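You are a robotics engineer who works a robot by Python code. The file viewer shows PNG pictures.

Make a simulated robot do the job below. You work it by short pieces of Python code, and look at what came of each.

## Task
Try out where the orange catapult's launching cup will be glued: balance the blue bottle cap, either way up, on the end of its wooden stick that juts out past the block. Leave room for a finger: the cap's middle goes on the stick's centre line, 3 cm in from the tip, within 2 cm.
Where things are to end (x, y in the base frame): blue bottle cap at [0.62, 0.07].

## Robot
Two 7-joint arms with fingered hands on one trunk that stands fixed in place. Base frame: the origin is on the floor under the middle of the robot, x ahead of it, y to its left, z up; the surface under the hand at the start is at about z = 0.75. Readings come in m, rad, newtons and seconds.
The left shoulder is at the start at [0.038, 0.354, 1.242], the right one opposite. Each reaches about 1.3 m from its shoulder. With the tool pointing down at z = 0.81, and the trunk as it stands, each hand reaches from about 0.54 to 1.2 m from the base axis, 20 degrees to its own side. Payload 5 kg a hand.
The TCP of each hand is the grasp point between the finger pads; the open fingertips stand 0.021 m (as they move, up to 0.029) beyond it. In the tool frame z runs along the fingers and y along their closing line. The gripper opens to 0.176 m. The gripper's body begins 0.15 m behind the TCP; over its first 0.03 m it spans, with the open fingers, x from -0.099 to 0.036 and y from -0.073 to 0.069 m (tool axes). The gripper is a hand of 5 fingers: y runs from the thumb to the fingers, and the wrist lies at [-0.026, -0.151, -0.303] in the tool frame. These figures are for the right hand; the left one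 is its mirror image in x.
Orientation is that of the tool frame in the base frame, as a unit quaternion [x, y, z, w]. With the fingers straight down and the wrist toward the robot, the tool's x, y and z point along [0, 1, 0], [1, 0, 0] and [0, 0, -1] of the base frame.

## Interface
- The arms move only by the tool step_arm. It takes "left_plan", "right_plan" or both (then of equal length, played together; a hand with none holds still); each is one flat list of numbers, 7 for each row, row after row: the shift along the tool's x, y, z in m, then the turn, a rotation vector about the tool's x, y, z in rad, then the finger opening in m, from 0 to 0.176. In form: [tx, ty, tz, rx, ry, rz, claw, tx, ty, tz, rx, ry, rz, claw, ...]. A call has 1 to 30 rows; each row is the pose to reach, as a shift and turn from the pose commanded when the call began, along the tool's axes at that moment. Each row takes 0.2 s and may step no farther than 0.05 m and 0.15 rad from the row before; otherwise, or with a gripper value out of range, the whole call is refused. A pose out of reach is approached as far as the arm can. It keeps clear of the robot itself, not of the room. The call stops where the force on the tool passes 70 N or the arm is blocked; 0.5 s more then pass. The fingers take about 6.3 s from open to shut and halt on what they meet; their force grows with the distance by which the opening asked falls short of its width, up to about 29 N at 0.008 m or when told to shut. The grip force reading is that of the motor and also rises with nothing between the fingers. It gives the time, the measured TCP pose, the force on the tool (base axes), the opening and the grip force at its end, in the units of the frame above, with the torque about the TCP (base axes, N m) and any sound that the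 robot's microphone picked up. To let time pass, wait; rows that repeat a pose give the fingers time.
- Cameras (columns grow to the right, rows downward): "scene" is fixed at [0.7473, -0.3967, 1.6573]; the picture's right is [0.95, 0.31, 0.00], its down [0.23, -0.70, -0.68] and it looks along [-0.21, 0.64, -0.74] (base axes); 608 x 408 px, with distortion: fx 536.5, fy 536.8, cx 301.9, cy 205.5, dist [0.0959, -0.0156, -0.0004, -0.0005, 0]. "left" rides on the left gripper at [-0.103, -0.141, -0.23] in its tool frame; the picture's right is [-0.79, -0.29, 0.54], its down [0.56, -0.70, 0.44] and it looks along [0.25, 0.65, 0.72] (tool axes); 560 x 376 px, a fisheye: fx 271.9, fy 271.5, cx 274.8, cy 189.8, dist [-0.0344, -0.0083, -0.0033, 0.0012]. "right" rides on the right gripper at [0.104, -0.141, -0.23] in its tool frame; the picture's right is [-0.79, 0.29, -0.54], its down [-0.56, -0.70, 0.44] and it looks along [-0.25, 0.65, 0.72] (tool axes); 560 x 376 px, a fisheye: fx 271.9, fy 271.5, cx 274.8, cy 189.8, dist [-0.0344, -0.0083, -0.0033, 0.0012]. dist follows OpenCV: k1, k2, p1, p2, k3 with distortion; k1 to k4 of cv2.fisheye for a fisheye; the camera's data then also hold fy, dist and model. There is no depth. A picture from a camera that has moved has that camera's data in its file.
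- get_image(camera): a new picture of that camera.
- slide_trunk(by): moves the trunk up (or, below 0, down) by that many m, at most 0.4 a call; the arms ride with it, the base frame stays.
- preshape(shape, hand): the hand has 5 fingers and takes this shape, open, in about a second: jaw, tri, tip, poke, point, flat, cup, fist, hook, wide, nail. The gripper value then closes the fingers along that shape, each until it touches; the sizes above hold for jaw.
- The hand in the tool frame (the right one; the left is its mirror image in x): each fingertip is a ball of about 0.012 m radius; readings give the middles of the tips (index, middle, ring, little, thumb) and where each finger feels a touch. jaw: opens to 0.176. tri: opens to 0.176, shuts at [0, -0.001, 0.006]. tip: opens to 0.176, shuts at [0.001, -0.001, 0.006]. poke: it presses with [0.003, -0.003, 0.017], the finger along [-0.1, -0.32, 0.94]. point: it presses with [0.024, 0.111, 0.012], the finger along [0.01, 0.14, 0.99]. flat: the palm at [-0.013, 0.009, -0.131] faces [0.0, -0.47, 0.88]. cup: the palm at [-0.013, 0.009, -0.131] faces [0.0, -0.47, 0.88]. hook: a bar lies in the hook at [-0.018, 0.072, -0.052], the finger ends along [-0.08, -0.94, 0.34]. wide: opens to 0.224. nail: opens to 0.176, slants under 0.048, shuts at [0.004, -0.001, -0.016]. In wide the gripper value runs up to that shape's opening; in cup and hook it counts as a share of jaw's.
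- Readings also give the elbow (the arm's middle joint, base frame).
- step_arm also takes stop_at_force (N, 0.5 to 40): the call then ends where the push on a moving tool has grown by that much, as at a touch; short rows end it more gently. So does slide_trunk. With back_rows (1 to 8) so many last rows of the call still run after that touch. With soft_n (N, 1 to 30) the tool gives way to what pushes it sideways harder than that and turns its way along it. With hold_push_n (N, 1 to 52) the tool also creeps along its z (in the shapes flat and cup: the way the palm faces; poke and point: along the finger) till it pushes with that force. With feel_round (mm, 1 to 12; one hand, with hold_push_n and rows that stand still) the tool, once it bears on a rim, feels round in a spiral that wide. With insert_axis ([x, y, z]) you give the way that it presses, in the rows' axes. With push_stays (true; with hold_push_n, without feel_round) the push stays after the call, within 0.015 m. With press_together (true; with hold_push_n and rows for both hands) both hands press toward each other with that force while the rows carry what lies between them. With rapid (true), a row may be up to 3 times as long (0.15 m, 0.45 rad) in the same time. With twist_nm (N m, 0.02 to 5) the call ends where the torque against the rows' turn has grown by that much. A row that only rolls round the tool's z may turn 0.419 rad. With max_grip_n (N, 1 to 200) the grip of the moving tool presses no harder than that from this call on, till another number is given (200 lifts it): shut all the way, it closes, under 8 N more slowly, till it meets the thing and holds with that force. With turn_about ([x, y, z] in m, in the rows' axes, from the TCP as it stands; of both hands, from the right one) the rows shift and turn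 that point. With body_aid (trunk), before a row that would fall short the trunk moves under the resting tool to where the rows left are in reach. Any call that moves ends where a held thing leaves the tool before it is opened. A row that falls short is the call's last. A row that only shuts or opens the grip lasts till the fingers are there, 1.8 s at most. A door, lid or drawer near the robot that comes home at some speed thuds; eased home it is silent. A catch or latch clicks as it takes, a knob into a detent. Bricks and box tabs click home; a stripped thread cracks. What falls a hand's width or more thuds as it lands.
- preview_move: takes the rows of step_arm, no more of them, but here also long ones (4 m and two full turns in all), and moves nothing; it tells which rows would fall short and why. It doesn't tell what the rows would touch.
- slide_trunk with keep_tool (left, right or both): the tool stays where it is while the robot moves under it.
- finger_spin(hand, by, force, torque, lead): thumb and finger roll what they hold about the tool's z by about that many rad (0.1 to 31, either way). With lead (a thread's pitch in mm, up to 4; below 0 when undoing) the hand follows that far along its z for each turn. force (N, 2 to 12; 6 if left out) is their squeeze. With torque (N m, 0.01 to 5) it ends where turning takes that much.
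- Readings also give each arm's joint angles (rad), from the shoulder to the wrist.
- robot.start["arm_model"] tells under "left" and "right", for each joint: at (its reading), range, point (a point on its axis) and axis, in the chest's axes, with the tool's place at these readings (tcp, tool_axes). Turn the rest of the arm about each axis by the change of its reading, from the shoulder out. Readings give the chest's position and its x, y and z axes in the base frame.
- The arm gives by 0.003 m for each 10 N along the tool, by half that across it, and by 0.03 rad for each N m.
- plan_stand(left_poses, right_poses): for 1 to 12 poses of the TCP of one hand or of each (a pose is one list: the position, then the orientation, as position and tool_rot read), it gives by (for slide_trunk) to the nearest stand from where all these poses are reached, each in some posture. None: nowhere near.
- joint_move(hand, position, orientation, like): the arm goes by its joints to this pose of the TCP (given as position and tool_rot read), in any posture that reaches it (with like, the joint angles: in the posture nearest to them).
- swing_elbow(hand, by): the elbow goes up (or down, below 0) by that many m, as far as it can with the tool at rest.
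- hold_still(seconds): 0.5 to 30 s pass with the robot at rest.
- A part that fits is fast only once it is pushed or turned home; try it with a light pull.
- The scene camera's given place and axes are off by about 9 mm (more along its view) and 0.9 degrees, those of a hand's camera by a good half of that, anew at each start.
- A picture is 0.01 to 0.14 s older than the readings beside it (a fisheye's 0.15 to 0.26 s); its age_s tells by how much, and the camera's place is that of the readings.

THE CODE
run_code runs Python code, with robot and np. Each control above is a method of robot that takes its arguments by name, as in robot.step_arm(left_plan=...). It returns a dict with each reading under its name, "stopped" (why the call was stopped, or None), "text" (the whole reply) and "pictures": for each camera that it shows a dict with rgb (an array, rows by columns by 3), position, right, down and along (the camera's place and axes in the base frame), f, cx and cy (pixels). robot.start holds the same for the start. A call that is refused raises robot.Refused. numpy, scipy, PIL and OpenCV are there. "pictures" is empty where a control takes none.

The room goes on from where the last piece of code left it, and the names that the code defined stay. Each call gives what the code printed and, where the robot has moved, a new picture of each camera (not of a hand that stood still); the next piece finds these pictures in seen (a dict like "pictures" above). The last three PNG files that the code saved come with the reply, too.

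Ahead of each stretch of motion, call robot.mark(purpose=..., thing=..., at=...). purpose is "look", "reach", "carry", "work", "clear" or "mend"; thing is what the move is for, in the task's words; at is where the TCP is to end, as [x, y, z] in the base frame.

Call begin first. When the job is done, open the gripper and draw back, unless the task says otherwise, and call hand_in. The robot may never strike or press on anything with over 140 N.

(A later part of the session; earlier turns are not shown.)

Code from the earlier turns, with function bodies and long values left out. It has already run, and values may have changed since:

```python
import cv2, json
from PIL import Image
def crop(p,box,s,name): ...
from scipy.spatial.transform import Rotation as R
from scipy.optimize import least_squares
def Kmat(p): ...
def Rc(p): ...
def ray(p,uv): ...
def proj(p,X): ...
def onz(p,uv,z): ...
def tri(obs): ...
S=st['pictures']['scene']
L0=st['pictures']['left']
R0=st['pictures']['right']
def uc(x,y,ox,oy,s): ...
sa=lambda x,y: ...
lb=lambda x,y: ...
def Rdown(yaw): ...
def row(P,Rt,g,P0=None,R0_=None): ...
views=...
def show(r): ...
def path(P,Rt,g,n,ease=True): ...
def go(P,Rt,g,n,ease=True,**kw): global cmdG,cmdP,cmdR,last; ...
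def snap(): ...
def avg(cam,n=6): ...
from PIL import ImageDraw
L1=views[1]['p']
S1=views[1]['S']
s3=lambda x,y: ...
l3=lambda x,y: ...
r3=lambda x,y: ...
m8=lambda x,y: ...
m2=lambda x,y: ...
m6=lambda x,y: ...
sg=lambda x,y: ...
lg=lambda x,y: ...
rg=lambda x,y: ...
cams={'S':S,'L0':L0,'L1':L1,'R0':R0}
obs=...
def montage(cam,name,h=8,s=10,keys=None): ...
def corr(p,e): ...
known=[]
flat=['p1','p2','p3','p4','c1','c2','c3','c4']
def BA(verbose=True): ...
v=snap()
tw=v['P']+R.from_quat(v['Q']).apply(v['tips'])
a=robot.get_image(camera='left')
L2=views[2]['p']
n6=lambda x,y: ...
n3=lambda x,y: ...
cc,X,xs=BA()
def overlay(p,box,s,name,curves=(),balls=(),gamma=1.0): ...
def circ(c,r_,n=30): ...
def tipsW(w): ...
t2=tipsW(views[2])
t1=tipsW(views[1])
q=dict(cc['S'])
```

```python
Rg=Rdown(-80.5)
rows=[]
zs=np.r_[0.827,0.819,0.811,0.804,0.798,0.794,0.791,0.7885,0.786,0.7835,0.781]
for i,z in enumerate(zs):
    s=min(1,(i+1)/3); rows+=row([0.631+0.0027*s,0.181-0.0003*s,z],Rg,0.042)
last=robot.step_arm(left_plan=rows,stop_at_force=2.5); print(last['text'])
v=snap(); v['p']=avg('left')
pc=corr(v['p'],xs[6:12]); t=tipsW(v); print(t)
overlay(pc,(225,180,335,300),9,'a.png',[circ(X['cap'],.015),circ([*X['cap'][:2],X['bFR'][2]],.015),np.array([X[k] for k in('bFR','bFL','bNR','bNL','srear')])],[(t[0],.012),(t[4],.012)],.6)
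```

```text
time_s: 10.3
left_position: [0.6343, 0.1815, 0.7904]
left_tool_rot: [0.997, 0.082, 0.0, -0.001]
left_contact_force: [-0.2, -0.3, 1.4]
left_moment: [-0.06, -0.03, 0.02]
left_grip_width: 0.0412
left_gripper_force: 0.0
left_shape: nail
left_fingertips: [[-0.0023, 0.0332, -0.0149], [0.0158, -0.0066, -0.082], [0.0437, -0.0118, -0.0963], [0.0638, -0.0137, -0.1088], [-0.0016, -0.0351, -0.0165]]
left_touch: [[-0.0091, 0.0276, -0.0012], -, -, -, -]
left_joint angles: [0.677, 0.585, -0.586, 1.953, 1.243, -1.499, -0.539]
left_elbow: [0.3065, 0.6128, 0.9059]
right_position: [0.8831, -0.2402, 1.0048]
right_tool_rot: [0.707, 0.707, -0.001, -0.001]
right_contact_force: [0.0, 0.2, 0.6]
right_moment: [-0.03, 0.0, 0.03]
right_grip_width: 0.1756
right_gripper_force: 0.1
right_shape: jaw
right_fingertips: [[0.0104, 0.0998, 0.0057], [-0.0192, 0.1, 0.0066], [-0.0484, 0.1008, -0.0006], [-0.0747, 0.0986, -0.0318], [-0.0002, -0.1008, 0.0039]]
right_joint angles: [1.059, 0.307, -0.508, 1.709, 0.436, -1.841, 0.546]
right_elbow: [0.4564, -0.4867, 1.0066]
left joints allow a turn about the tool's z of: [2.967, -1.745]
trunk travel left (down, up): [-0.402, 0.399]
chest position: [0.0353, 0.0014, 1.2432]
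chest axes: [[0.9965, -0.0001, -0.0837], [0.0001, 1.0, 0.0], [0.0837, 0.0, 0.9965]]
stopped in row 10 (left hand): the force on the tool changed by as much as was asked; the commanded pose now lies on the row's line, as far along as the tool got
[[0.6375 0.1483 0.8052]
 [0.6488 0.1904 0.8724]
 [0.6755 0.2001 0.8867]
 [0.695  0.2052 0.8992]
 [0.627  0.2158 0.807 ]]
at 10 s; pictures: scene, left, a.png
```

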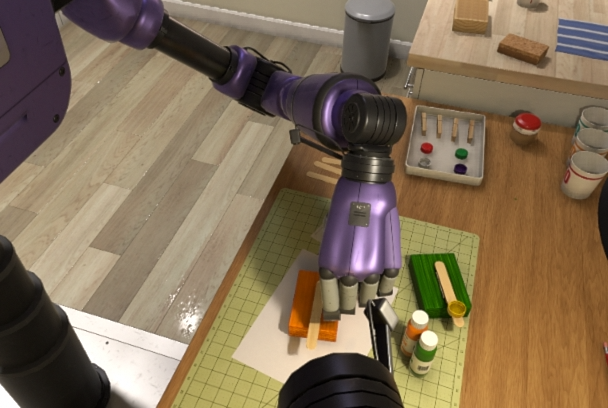

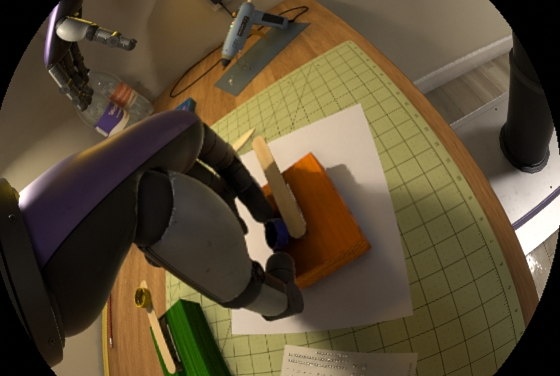

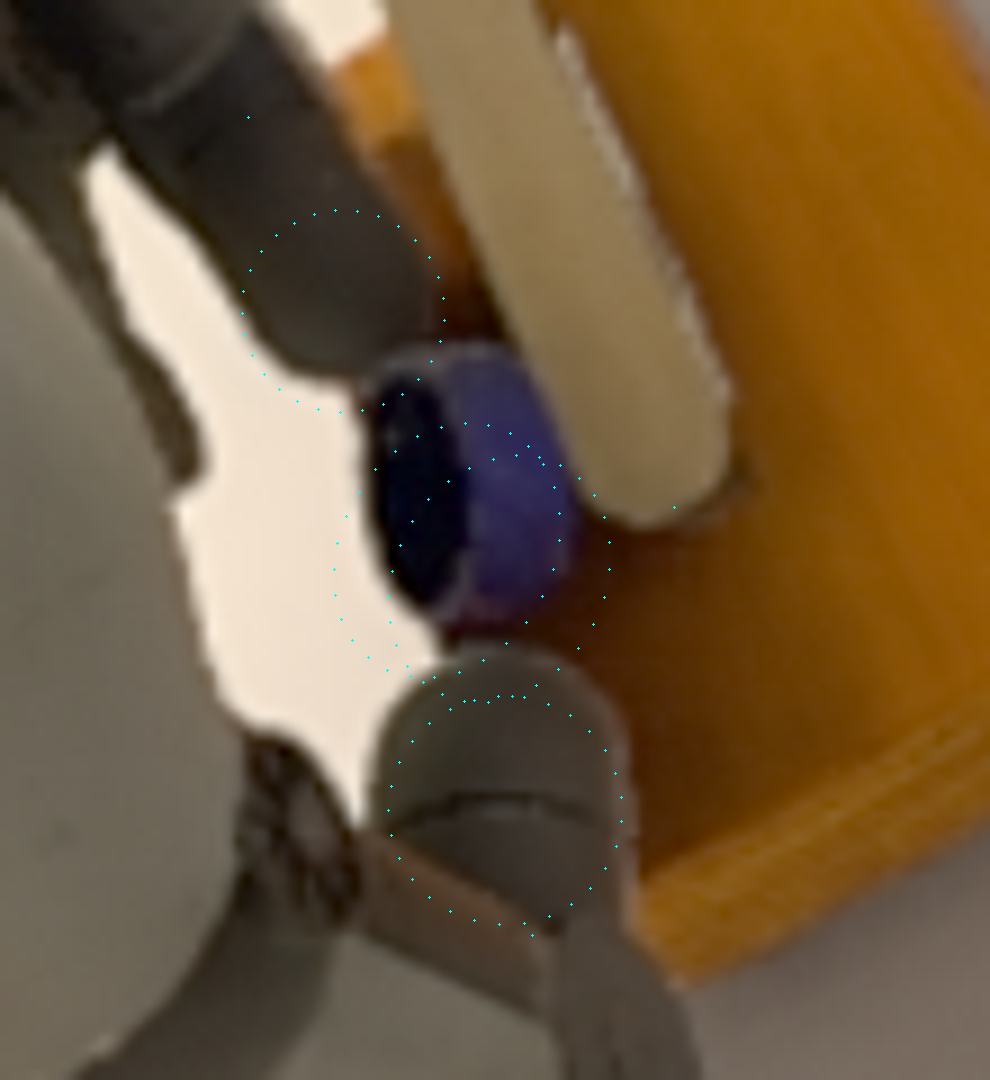

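```python
p=avg('left',8); v['p']=p; v['S']=avg('scene')
print(p['position'], v['P']+R.from_quat(v['Q']).apply([-0.1045,-0.141,-0.2297]))
print(Rc(p).T, Rc(L2).T)
pc=corr(p,xs[6:12])
overlay(pc,(245,200,315,280),14,'a.png',gamma=.5)
overlay(pc,(220,90,430,345),4,'b.png',[np.array([X[k] for k in('bFR','bFL','bNR','bNL','srear','stip','p1','p2','p3','p4')])],gamma=.7)
q=dict(cc['S']);q['rgb']=v['S']['rgb']
overlay(q,(270,250,370,360),9,'c.png',[np.array([X[k] for k in('bFR','bFL','bNR','bNL','srear','stip')])])
```

```text
[0.5086 0.302  1.0217] [0.5082 0.3031 1.0204]
[[-0.8284  0.155  -0.5383]
 [ 0.4338  0.7855 -0.4415]
 [ 0.3544 -0.5992 -0.7179]] [[-0.8284  0.1502 -0.5397]
 [ 0.4284  0.7906 -0.4375]
 [ 0.361  -0.5936 -0.7192]]
at 10 s; pictures: a.png, b.png, c.png
```

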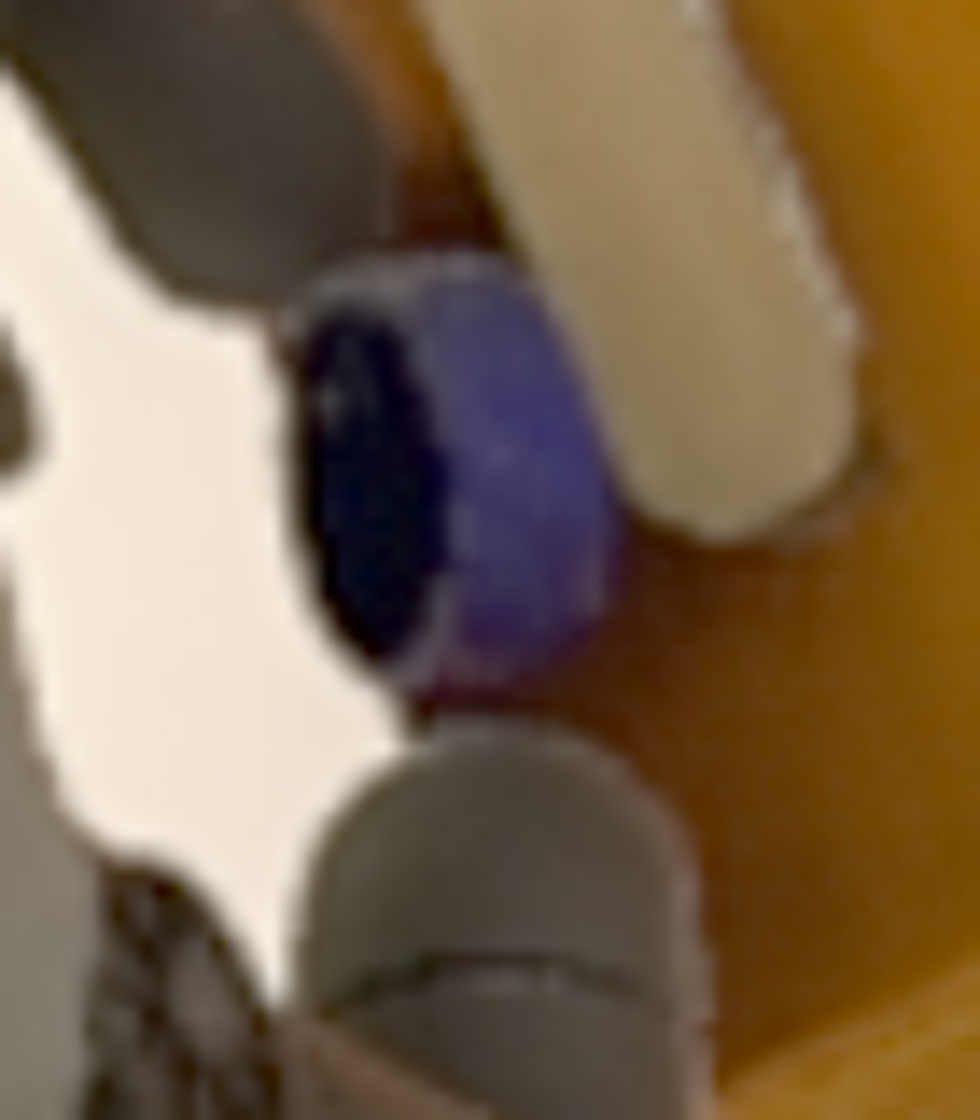

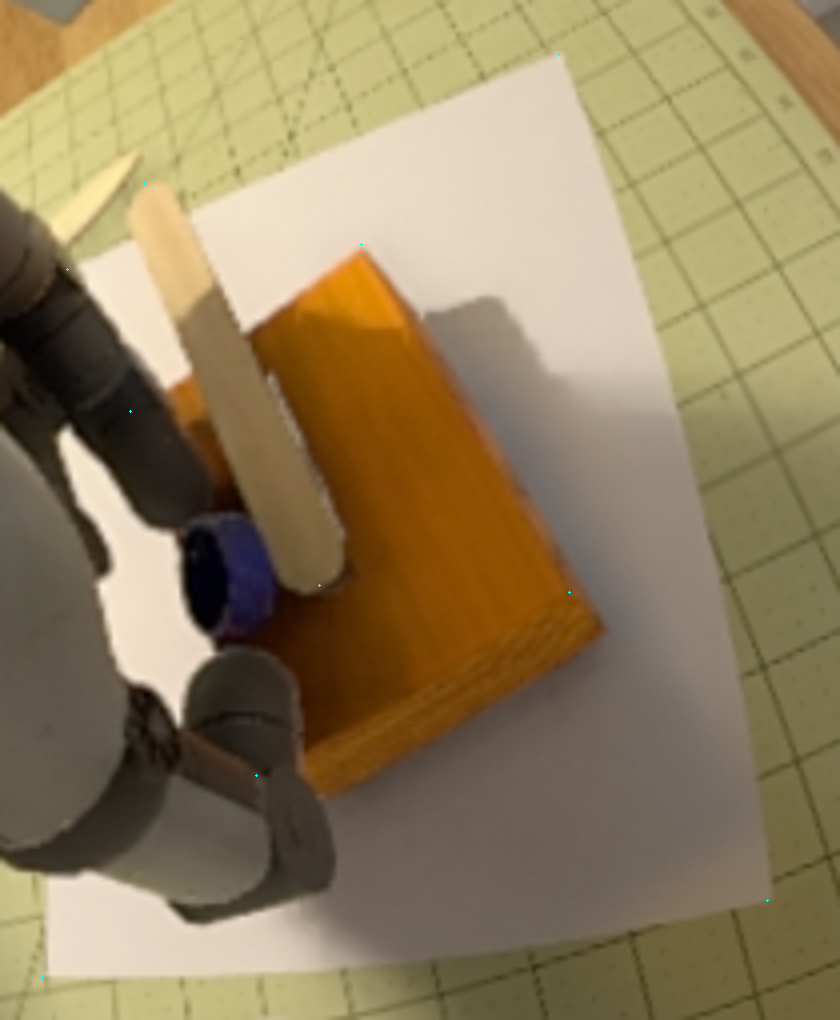

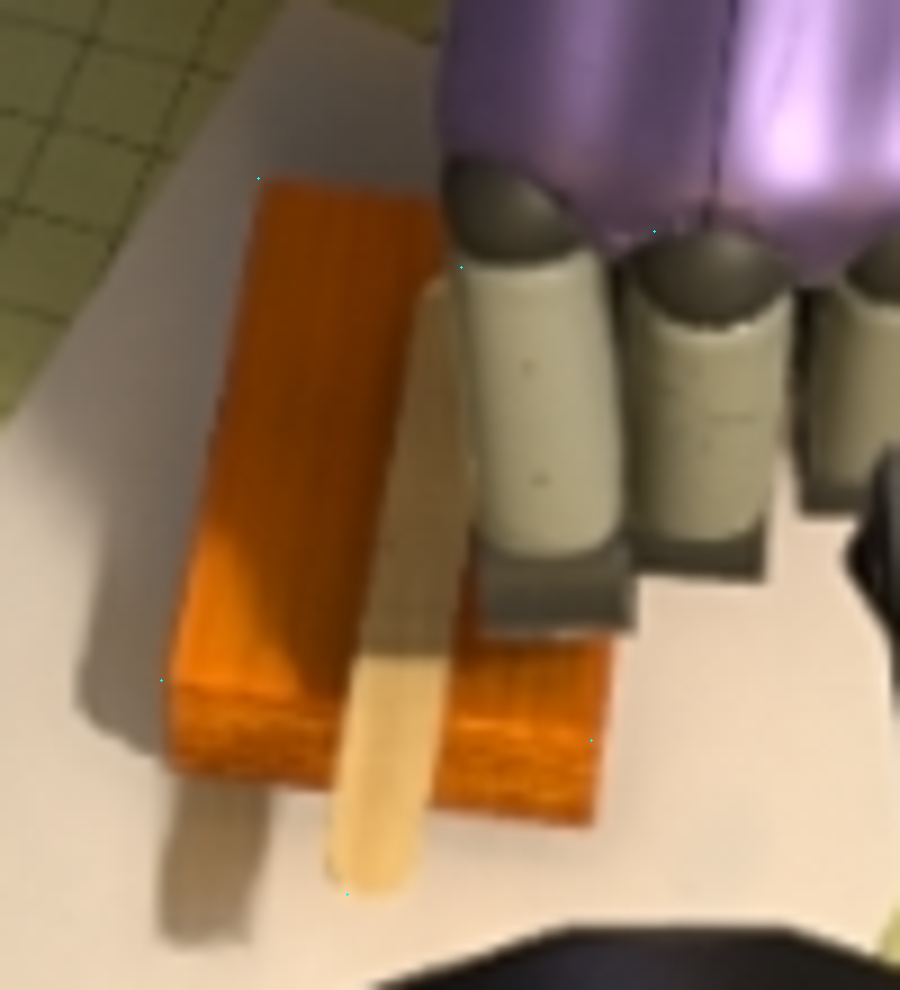

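```python
L3=views[3]['p']; cams['L3']=L3
o4=lambda x,y:uc(x,y,220,90,4)
for k,uv in {'p1':o4(48,977),'p2':o4(773,901),'p3':o4(563,53),'bone2':o4(141,151)}.items(): obs[k]['L3']=uv
obs['c2']['L3']=(284.5,345); obs['c3']['L3']=(417.5,352.5)
montage('L3','c.png')
cc,X,xs=BA(False); print(xs[:18], xs[18:18+6*len(cams)].reshape(-1,6))
P3=cc['L3']; zb=X['bFR'][2]
for k,uv in {'bNL':o4(364,247),'bFL':o4(571,596),'stip':o4(144,183),'srear':o4(322,593)}.items(): print(k,onz(P3,uv,X[k][2]),X[k])
o14=lambda x,y:uc(x,y,245,200,14)
rim=np.array([o14(*a) for a in [(283,330),(279,400),(290,490),(310,570),(345,640),(400,690),(445,660),(468,570),(468,480),(450,390),(415,310),(370,275),(320,278)]])
sil=np.array([o14(*a) for a in [(430,250),(500,256),(615,500),(612,580),(585,640),(530,677),(470,690)]])
def frame(n):
    n=n/np.linalg.norm(n); e1=np.cross([0,1,0],n);e1/=np.linalg.norm(e1);return n,e1,np.cross(n,e1)
def capcurves(c,n,r_=.0148,h=.012,m=120):
    n,e1,e2=frame(np.array(n,float));t=np.linspace(0,2*np.pi,m);C=np.outer(np.cos(t),e1)+np.outer(np.sin(t),e2)
    return [c+n*h/2+r_*C,c-n*(h/2-.0015)+r_*C,c-n*h/2+(r_-.0015)*C]
def sd(poly,pts):
    H=cv2.convexHull(poly.astype(np.float32)*100); return np.array([cv2.pointPolygonTest(H,(float(u*100),float(w*100)),True)/100 for u,w in pts])
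for wz in (1/.0003,1/.02):
    def f(x):
        cs=capcurves(x[:3],[x[3],x[4],1]); A=np.vstack(cs)
        return np.r_[sd(proj(P3,cs[0]),rim)/.5,sd(proj(P3,A),sil)/.5,(A[:,2].min()-zb)*wz]
    s=least_squares(f,[.628,.176,.805,.85,.2],diff_step=[2e-4,6e-4,2e-4,1e-2,3e-2],x_scale=[.001,.001,.001,.05,.05]); c=s.x[:3]; n=frame(np.r_[s.x[3:],1])[0]
    print(c,n,np.degrees(np.arccos(n[2])),s.cost,np.vstack(capcurves(c,n))[:,2].min(),zb)
    if wz>1000: capc,capn=c,n
Rt=R.from_quat(v['Q']); print('tool',Rt.inv().apply(capc-v['P']),Rt.inv().apply(capn))
t=tipsW(views[3])
overlay(P3,(245,200,315,280),14,'a.png',capcurves(capc,capn,m=40),[(t[0],.012),(t[4],.012)],gamma=.5)
```

```text
[ 0.0026 -0.0034  0.0053  0.0067  0.0045 -0.0075 -0.0014  0.0034  0.0048
 -0.0063  0.0001  0.0028  0.0019  0.0012 -0.0051  0.0004 -0.0044  0.0014] [[ 0.0001 -0.0001  0.0001  0.0003  0.0002 -0.0003]
 [ 0.0002  0.0001  0.0001 -0.      0.0006  0.0008]
 [-0.0006  0.     -0.0006 -0.0008 -0.0014  0.0013]
 [ 0.0001  0.0001 -0.0003  0.0001 -0.0006  0.0002]
 [ 0.0009  0.0001  0.0009  0.0006  0.0022 -0.0013]
 [-0.0005  0.      0.     -0.0007 -0.0013 -0.0003]]
bNL [0.5713 0.0872 0.7898] [0.5701 0.0864 0.7898]
bFL [0.5503 0.211  0.7897] [0.549  0.2103 0.7897]
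stip [0.6259 0.0396 0.8151] [0.6238 0.0409 0.8151]
srear [0.6025 0.1926 0.8061] [0.6012 0.1908 0.8061]
[0.6277 0.1754 0.803 ] [0.5935 0.199  0.7798] 38.75323560976114 13.081089609843026 0.7899494536686187 0.7897843672493916
[0.6226 0.1809 0.8123] [0.615  0.1802 0.7677] 39.855672517100544 4.352146456128066 0.7991215070128305 0.7897843672493916
tool [-0.0075  0.0049 -0.0126] [ 0.6182 -0.1009 -0.7795]
at 10 s; pictures: c.png, a.png
```

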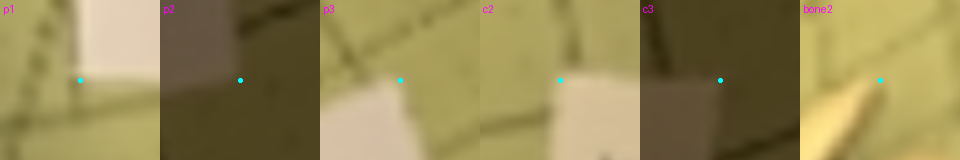

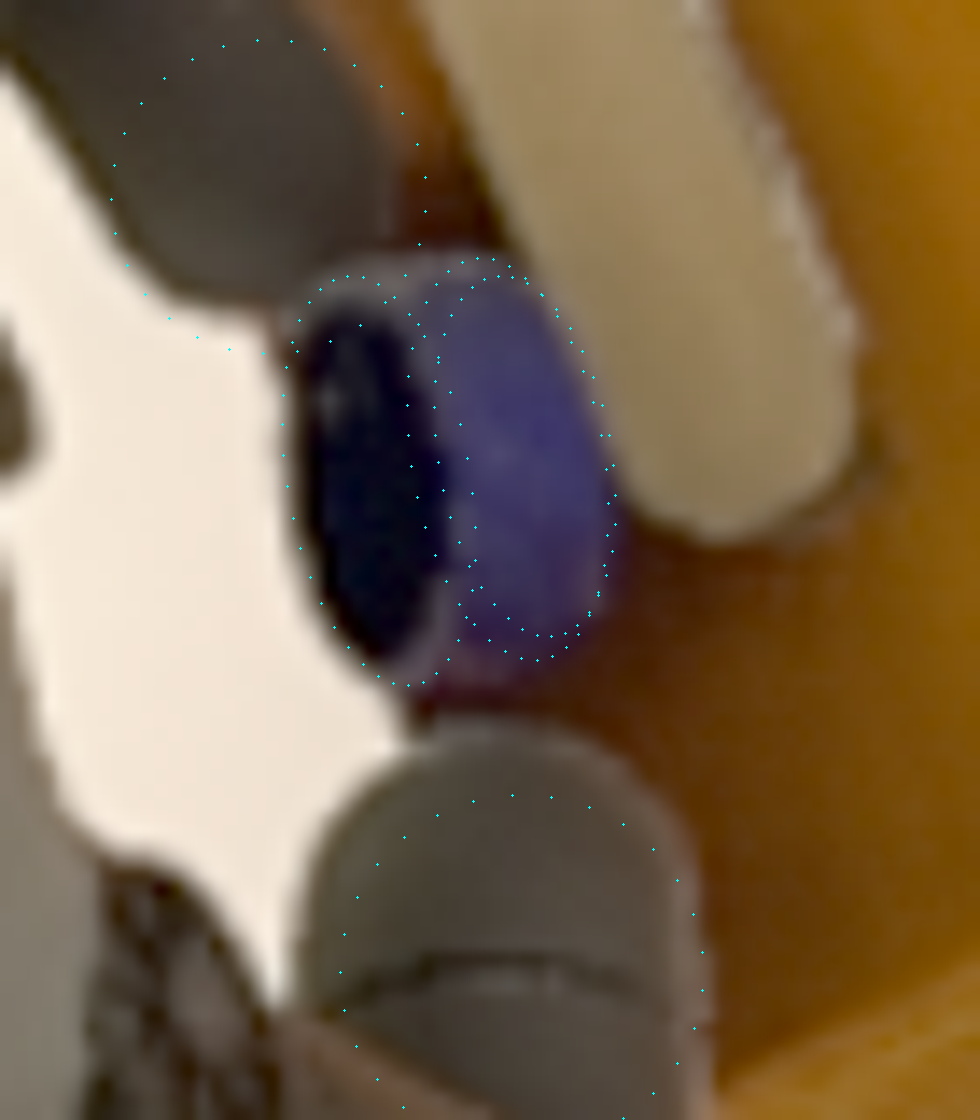

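```python
Ms=[];Ts=[]
for w in views:
    Rt=R.from_quat(w['Q']); Ts.append(Rt.inv().apply(w['p']['position']-w['P'])); Ms.append(Rt.inv().as_matrix()@Rc(w['p']))
print(np.array(Ts)); Mm=R.from_matrix(Ms).mean(); print(Mm.as_matrix().T,(Mm.inv()*R.from_matrix(Ms)).as_rotvec())
Tm=(np.mean(Ts,0)+np.array([-0.103,-0.141,-0.23]))/2
def toolcam(p):
    q=dict(p); q['position']=Tm; q['right'],q['down'],q['along']=Mm.as_matrix().T; return corr(q,xs[6:12])
def toolpose(pw):  # tool pose implied by a calibrated world camera
    tc=toolcam(pw); Rt=Rc(pw)@Rc(tc).T; return pw['position']-Rt@tc['position'],R.from_matrix(Rt)
for c_ in('L1','L2','L3'):
    P_,R_=toolpose(cc[c_]); print(c_,P_,R_.as_quat())
print('cap tool',R_.inv().apply(capc-P_),R_.inv().apply(capn),'old cap',R_.inv().apply(X['cap']-P_))
tc=toolcam(L3); tt=views[3]['tips']
overlay(tc,(235,190,325,300),10,'a.png',[np.array([[-0.0091, 0.0276, -0.0012]])],[(tt[0],.0105),(tt[4],.013)],gamma=.5)
tt=views[2]['tips']
overlay(toolcam(L2),(235,190,325,300),10,'b.png',[np.array([[-0.0091, 0.0276, -0.0012]])],[(tt[0],.0105),(tt[4],.013)],gamma=.5)
```

```text
[[-0.1049 -0.1404 -0.2301]
 [-0.1043 -0.1412 -0.2287]
 [-0.1026 -0.1401 -0.2308]
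 [-0.1043 -0.1399 -0.231 ]]
[[-0.7908 -0.2869  0.5407]
 [ 0.5574 -0.7026  0.4423]
 [ 0.253   0.6512  0.7155]] [[ 0.0009 -0.002  -0.0007]
 [ 0.0013 -0.0005  0.0014]
 [-0.002   0.0006  0.0007]
 [-0.0002  0.0019 -0.0014]]
L1 [0.6599 0.2705 0.9301] [ 0.9532  0.3023  0.0005 -0.0001]
L2 [0.6319 0.181  0.836 ] [ 0.9963  0.086  -0.0011 -0.0032]
L3 [0.6339 0.1808 0.7914] [ 0.9966  0.0827 -0.0007 -0.0013]
cap tool [-0.0071  0.0042 -0.0116] [ 0.6173 -0.1005 -0.7803] old cap [-0.0022 -0.0011 -0.0096]
at 10 s; pictures: a.png, b.png
```

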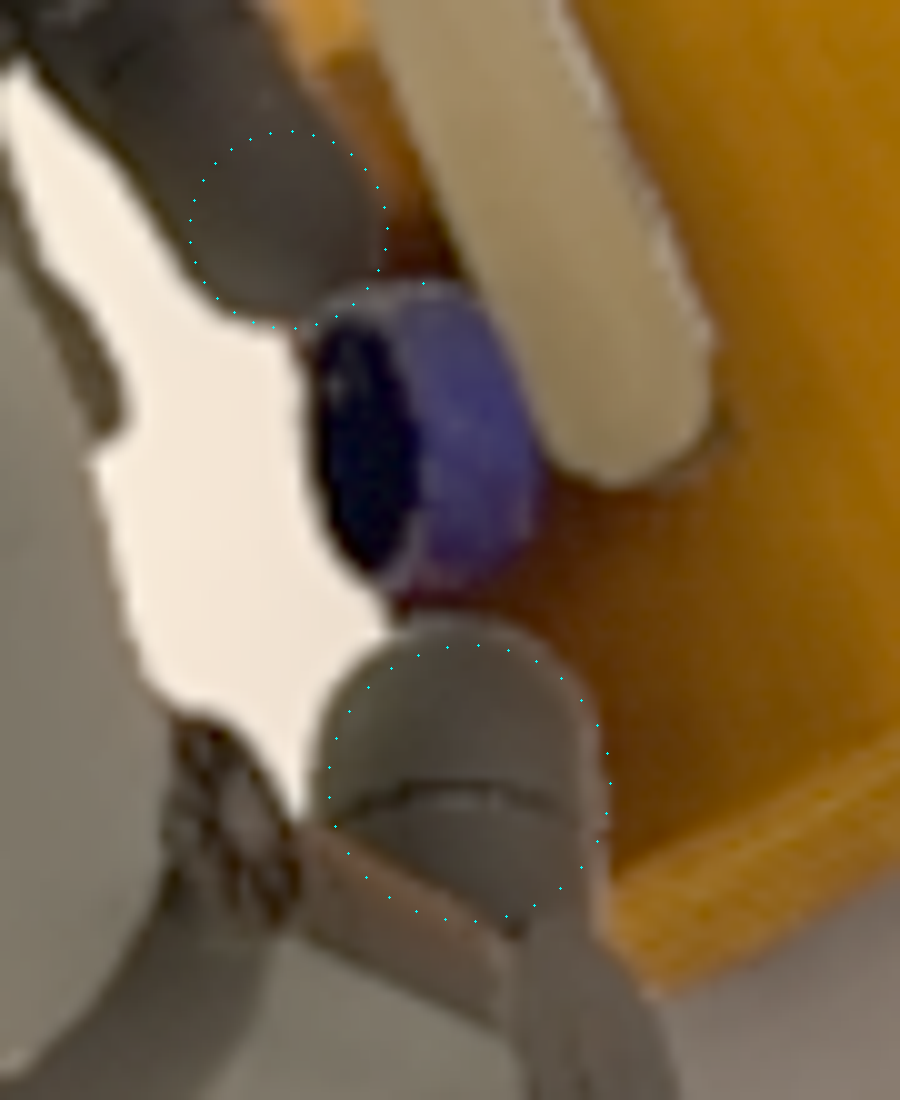

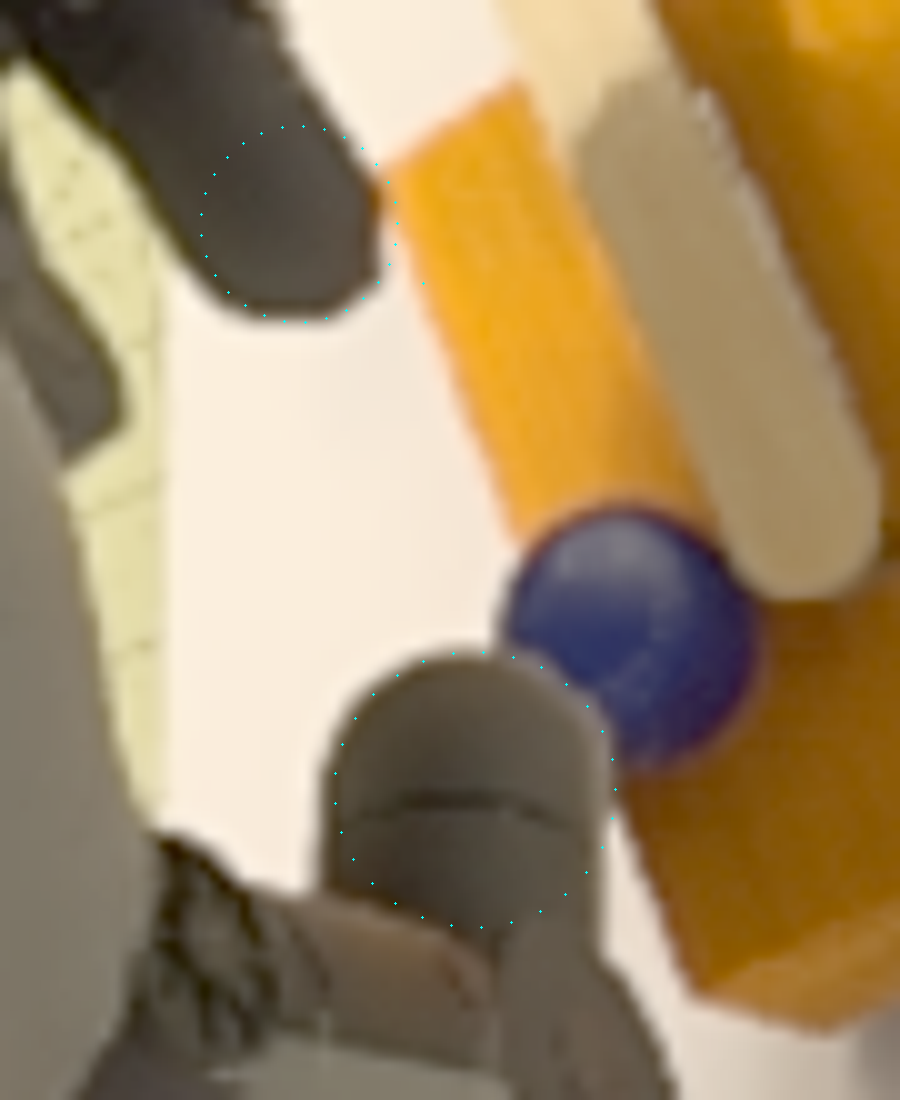

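```python
robot.mark(purpose='mend',thing='blue bottle cap',at=[0.629,0.177,0.791])
g=0.042
rows=[0,0,-.0015,0,0,0,g, -.0028,.0015,-.0015,0,0,0,g, -.0055,.0025,-.0012,0,0,0,g, -.0055,.0025,-.0006,0,0,0,g]
last=robot.step_arm(left_plan=rows); show(last)
v=snap(); v['p']=avg('left'); tt=v['tips']
overlay(toolcam(v['p']),(235,190,325,300),10,'a.png',[],[(tt[0],.0105),(tt[4],.013)],gamma=.5)
overlay(corr(v['p'],xs[6:12]),(240,200,310,280),14,'b.png',capcurves(capc,capn,m=40),gamma=.5)
```

```text
stopped None
time_s 11.3
left_position [0.6301, 0.1773, 0.7911]
left_tool_rot [0.997, 0.083, 0.001, -0.002]
left_contact_force [0.7, 0.2, 1.4]
left_moment [-0.1, -0.02, 0.04]
left_grip_width 0.0406
left_gripper_force 0.0
left_shape nail
left_fingertips [[-0.0028, 0.0343, -0.014], [0.0158, -0.0066, -0.082], [0.0437, -0.0118, -0.0963], [0.0638, -0.0137, -0.1088], [-0.0016, -0.0351, -0.0165]]
left_touch [[-0.0089, 0.0297, 0.0004], None, None, None, None]
left_joint angles [0.674, 0.586, -0.588, 1.967, 1.237, -1.497, -0.529]
left_elbow [0.3032, 0.6117, 0.9063]
left joints allow a turn about the tool's z of [2.967, -1.571]
chest position [0.0353, 0.0014, 1.2433]
at 11 s; pictures: scene, left, a.png, b.png
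```

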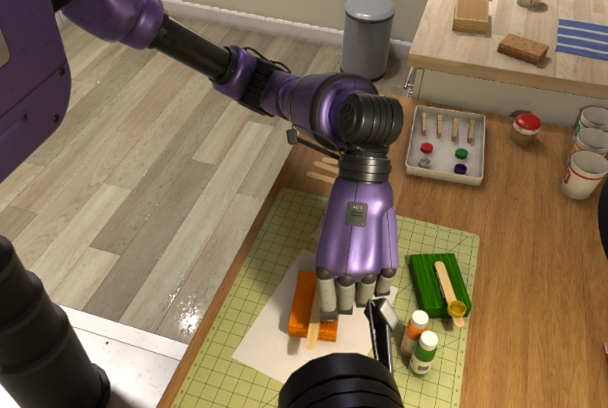

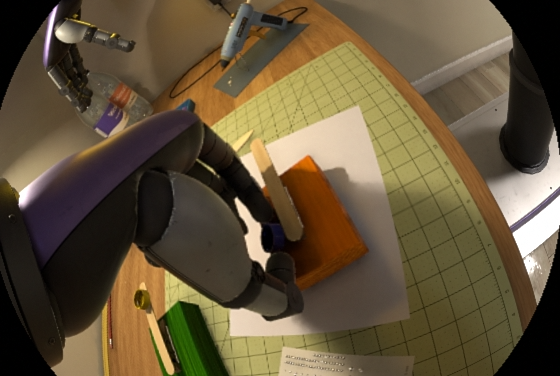

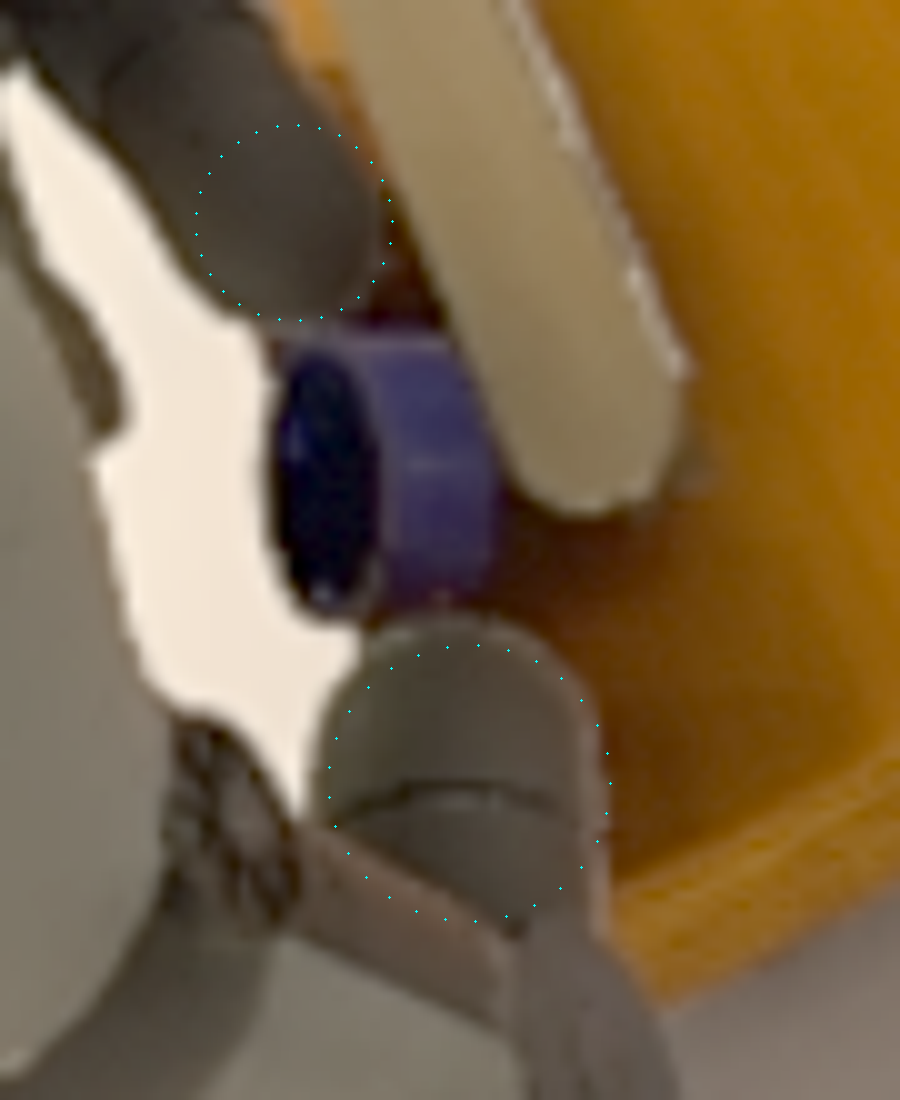

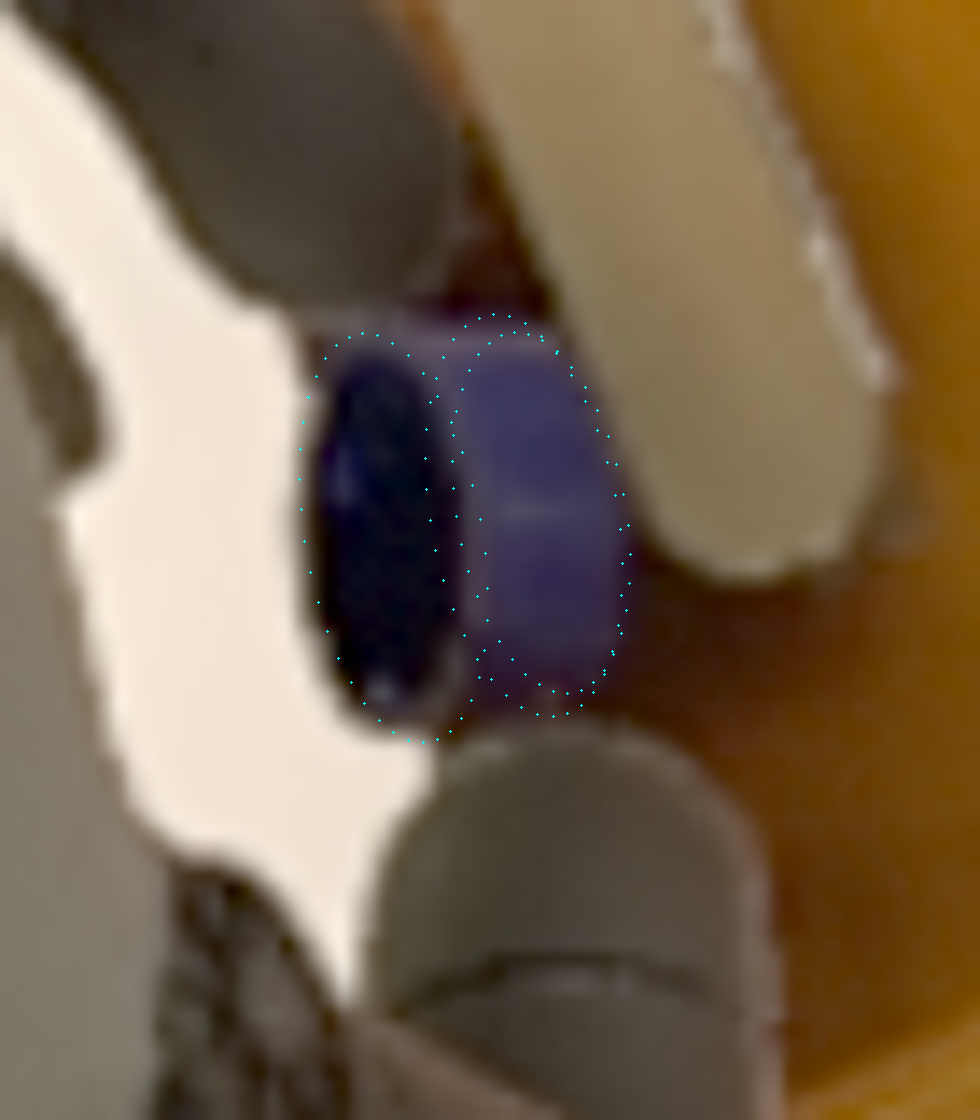

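```python
last=robot.step_arm(left_plan=[0,0,0,0,0,0,0.0],max_grip_n=4); show(last)
v=snap(); v['p']=avg('left'); tt=v['tips']
tp=np.array([a for a in (last.get('left_touch') or []) if a is not None]).reshape(-1,3)
overlay(toolcam(v['p']),(235,190,325,300),10,'a.png',[tp] if len(tp) else [],[(tt[0],.0105),(tt[4],.013)],gamma=.5)
```

```text
stopped None
time_s 13.6
left_position [0.6298, 0.1772, 0.7906]
left_tool_rot [0.997, 0.082, 0.0, -0.001]
left_contact_force [-0.1, 0.5, 1.6]
left_mean force [0.32, -0.68, 2.02]
left_moment [-0.03, 0.06, 0.04]
left_grip_width 0.0002
left_gripper_force 3.0
left_shape nail
left_fingertips [[-0.0062, 0.009, -0.0136], [0.0162, -0.0065, -0.0834], [0.0436, -0.0124, -0.0983], [0.0626, -0.0145, -0.1093], [-0.0028, -0.0139, -0.0171]]
left_joint angles [0.674, 0.585, -0.59, 1.965, 1.237, -1.499, -0.529]
left_elbow [0.3049, 0.6109, 0.9089]
left joints allow a turn about the tool's z of [2.967, -1.571]
chest position [0.0354, 0.0013, 1.2432]
at 14 s; pictures: scene, left, a.png
```

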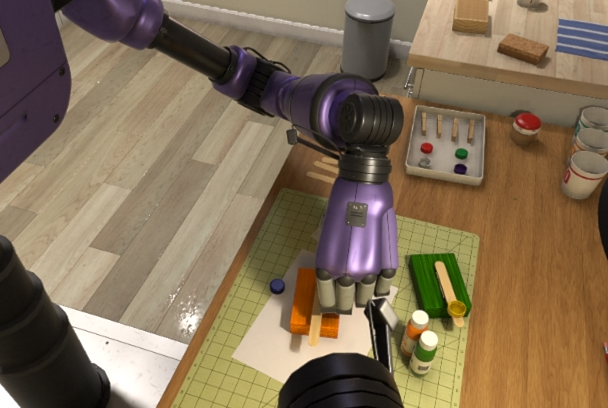

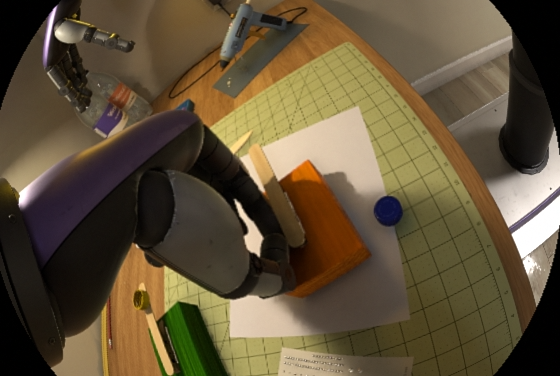

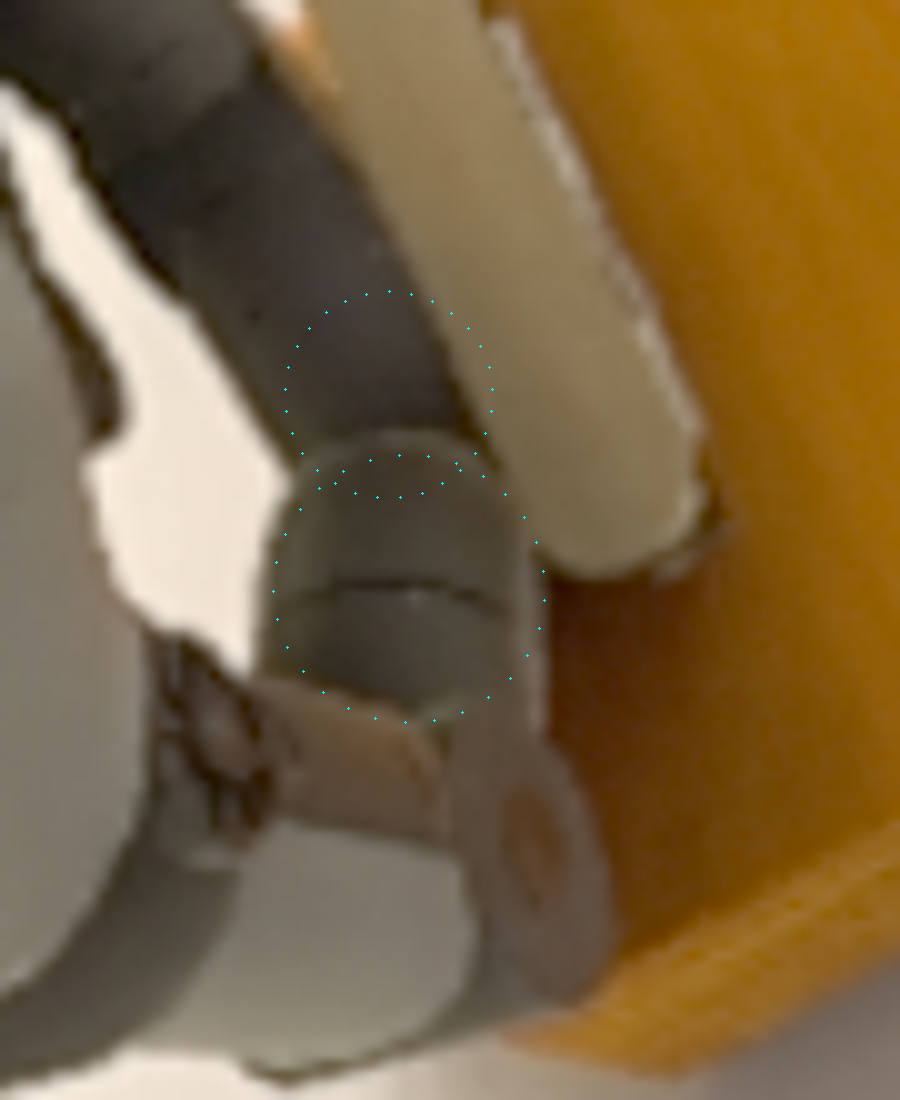

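```python
print(last['text'])
v['S']=avg('scene',8); L5=v['p']; S5=dict(cc['S']); S5['rgb']=v['S']['rgb']
overlay(S5,(255,255,355,355),10,'a.png',[np.array([X[k] for k in('bFR','bFL','bNR','bNL','srear','stip')])])
P5=corr(L5,xs[6:12])
overlay(P5,(220,90,430,370),4,'b.png',[np.array([X[k] for k in('bFR','bFL','bNR','bNL','srear','stip','p1','p2','p3','p4','c2','c3')])],gamma=.7)
overlay(P5,(365,186,415,236),18,'c.png',gamma=.6)
print(tri([(S5,(277,285)),(P5,(387,210))]))
```

```text
time_s: 13.6
left_position: [0.6298, 0.1772, 0.7906]
left_tool_rot: [0.997, 0.082, 0.0, -0.001]
left_contact_force: [-0.1, 0.5, 1.6]
left_mean force: [0.32, -0.68, 2.02]
left_moment: [-0.03, 0.06, 0.04]
left_grip_width: 0.0002
left_gripper_force: 3.0
left_shape: nail
left_fingertips: [[-0.0062, 0.009, -0.0136], [0.0162, -0.0065, -0.0834], [0.0436, -0.0124, -0.0983], [0.0626, -0.0145, -0.1093], [-0.0028, -0.0139, -0.0171]]
left_joint angles: [0.674, 0.585, -0.59, 1.965, 1.237, -1.499, -0.529]
left_elbow: [0.3049, 0.6109, 0.9089]
right_position: [0.8831, -0.2402, 1.0048]
right_tool_rot: [0.707, 0.707, -0.001, -0.001]
right_contact_force: [0.0, 0.1, -0.2]
right_mean force: [-0.07, -0.04, -0.15]
right_moment: [0.01, 0.01, 0.0]
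right_grip_width: 0.1756
right_gripper_force: 0.1
right_shape: jaw
right_fingertips: [[0.0104, 0.0998, 0.0057], [-0.0192, 0.1, 0.0066], [-0.0484, 0.1008, -0.0006], [-0.0747, 0.0986, -0.0318], [-0.0002, -0.1008, 0.0039]]
right_joint angles: [1.059, 0.307, -0.508, 1.709, 0.436, -1.841, 0.546]
right_elbow: [0.4564, -0.4867, 1.0066]
left joints allow a turn about the tool's z of: [2.967, -1.571]
trunk travel left (down, up): [-0.402, 0.399]
chest position: [0.0354, 0.0013, 1.2432]
chest axes: [[0.9965, -0.0001, -0.0838], [0.0001, 1.0, 0.0], [0.0838, 0.0, 0.9965]]
(array([0.5149, 0.1798, 0.7621]), [0.0002, 0.0002])
at 14 s; pictures: a.png, b.png, c.png
```

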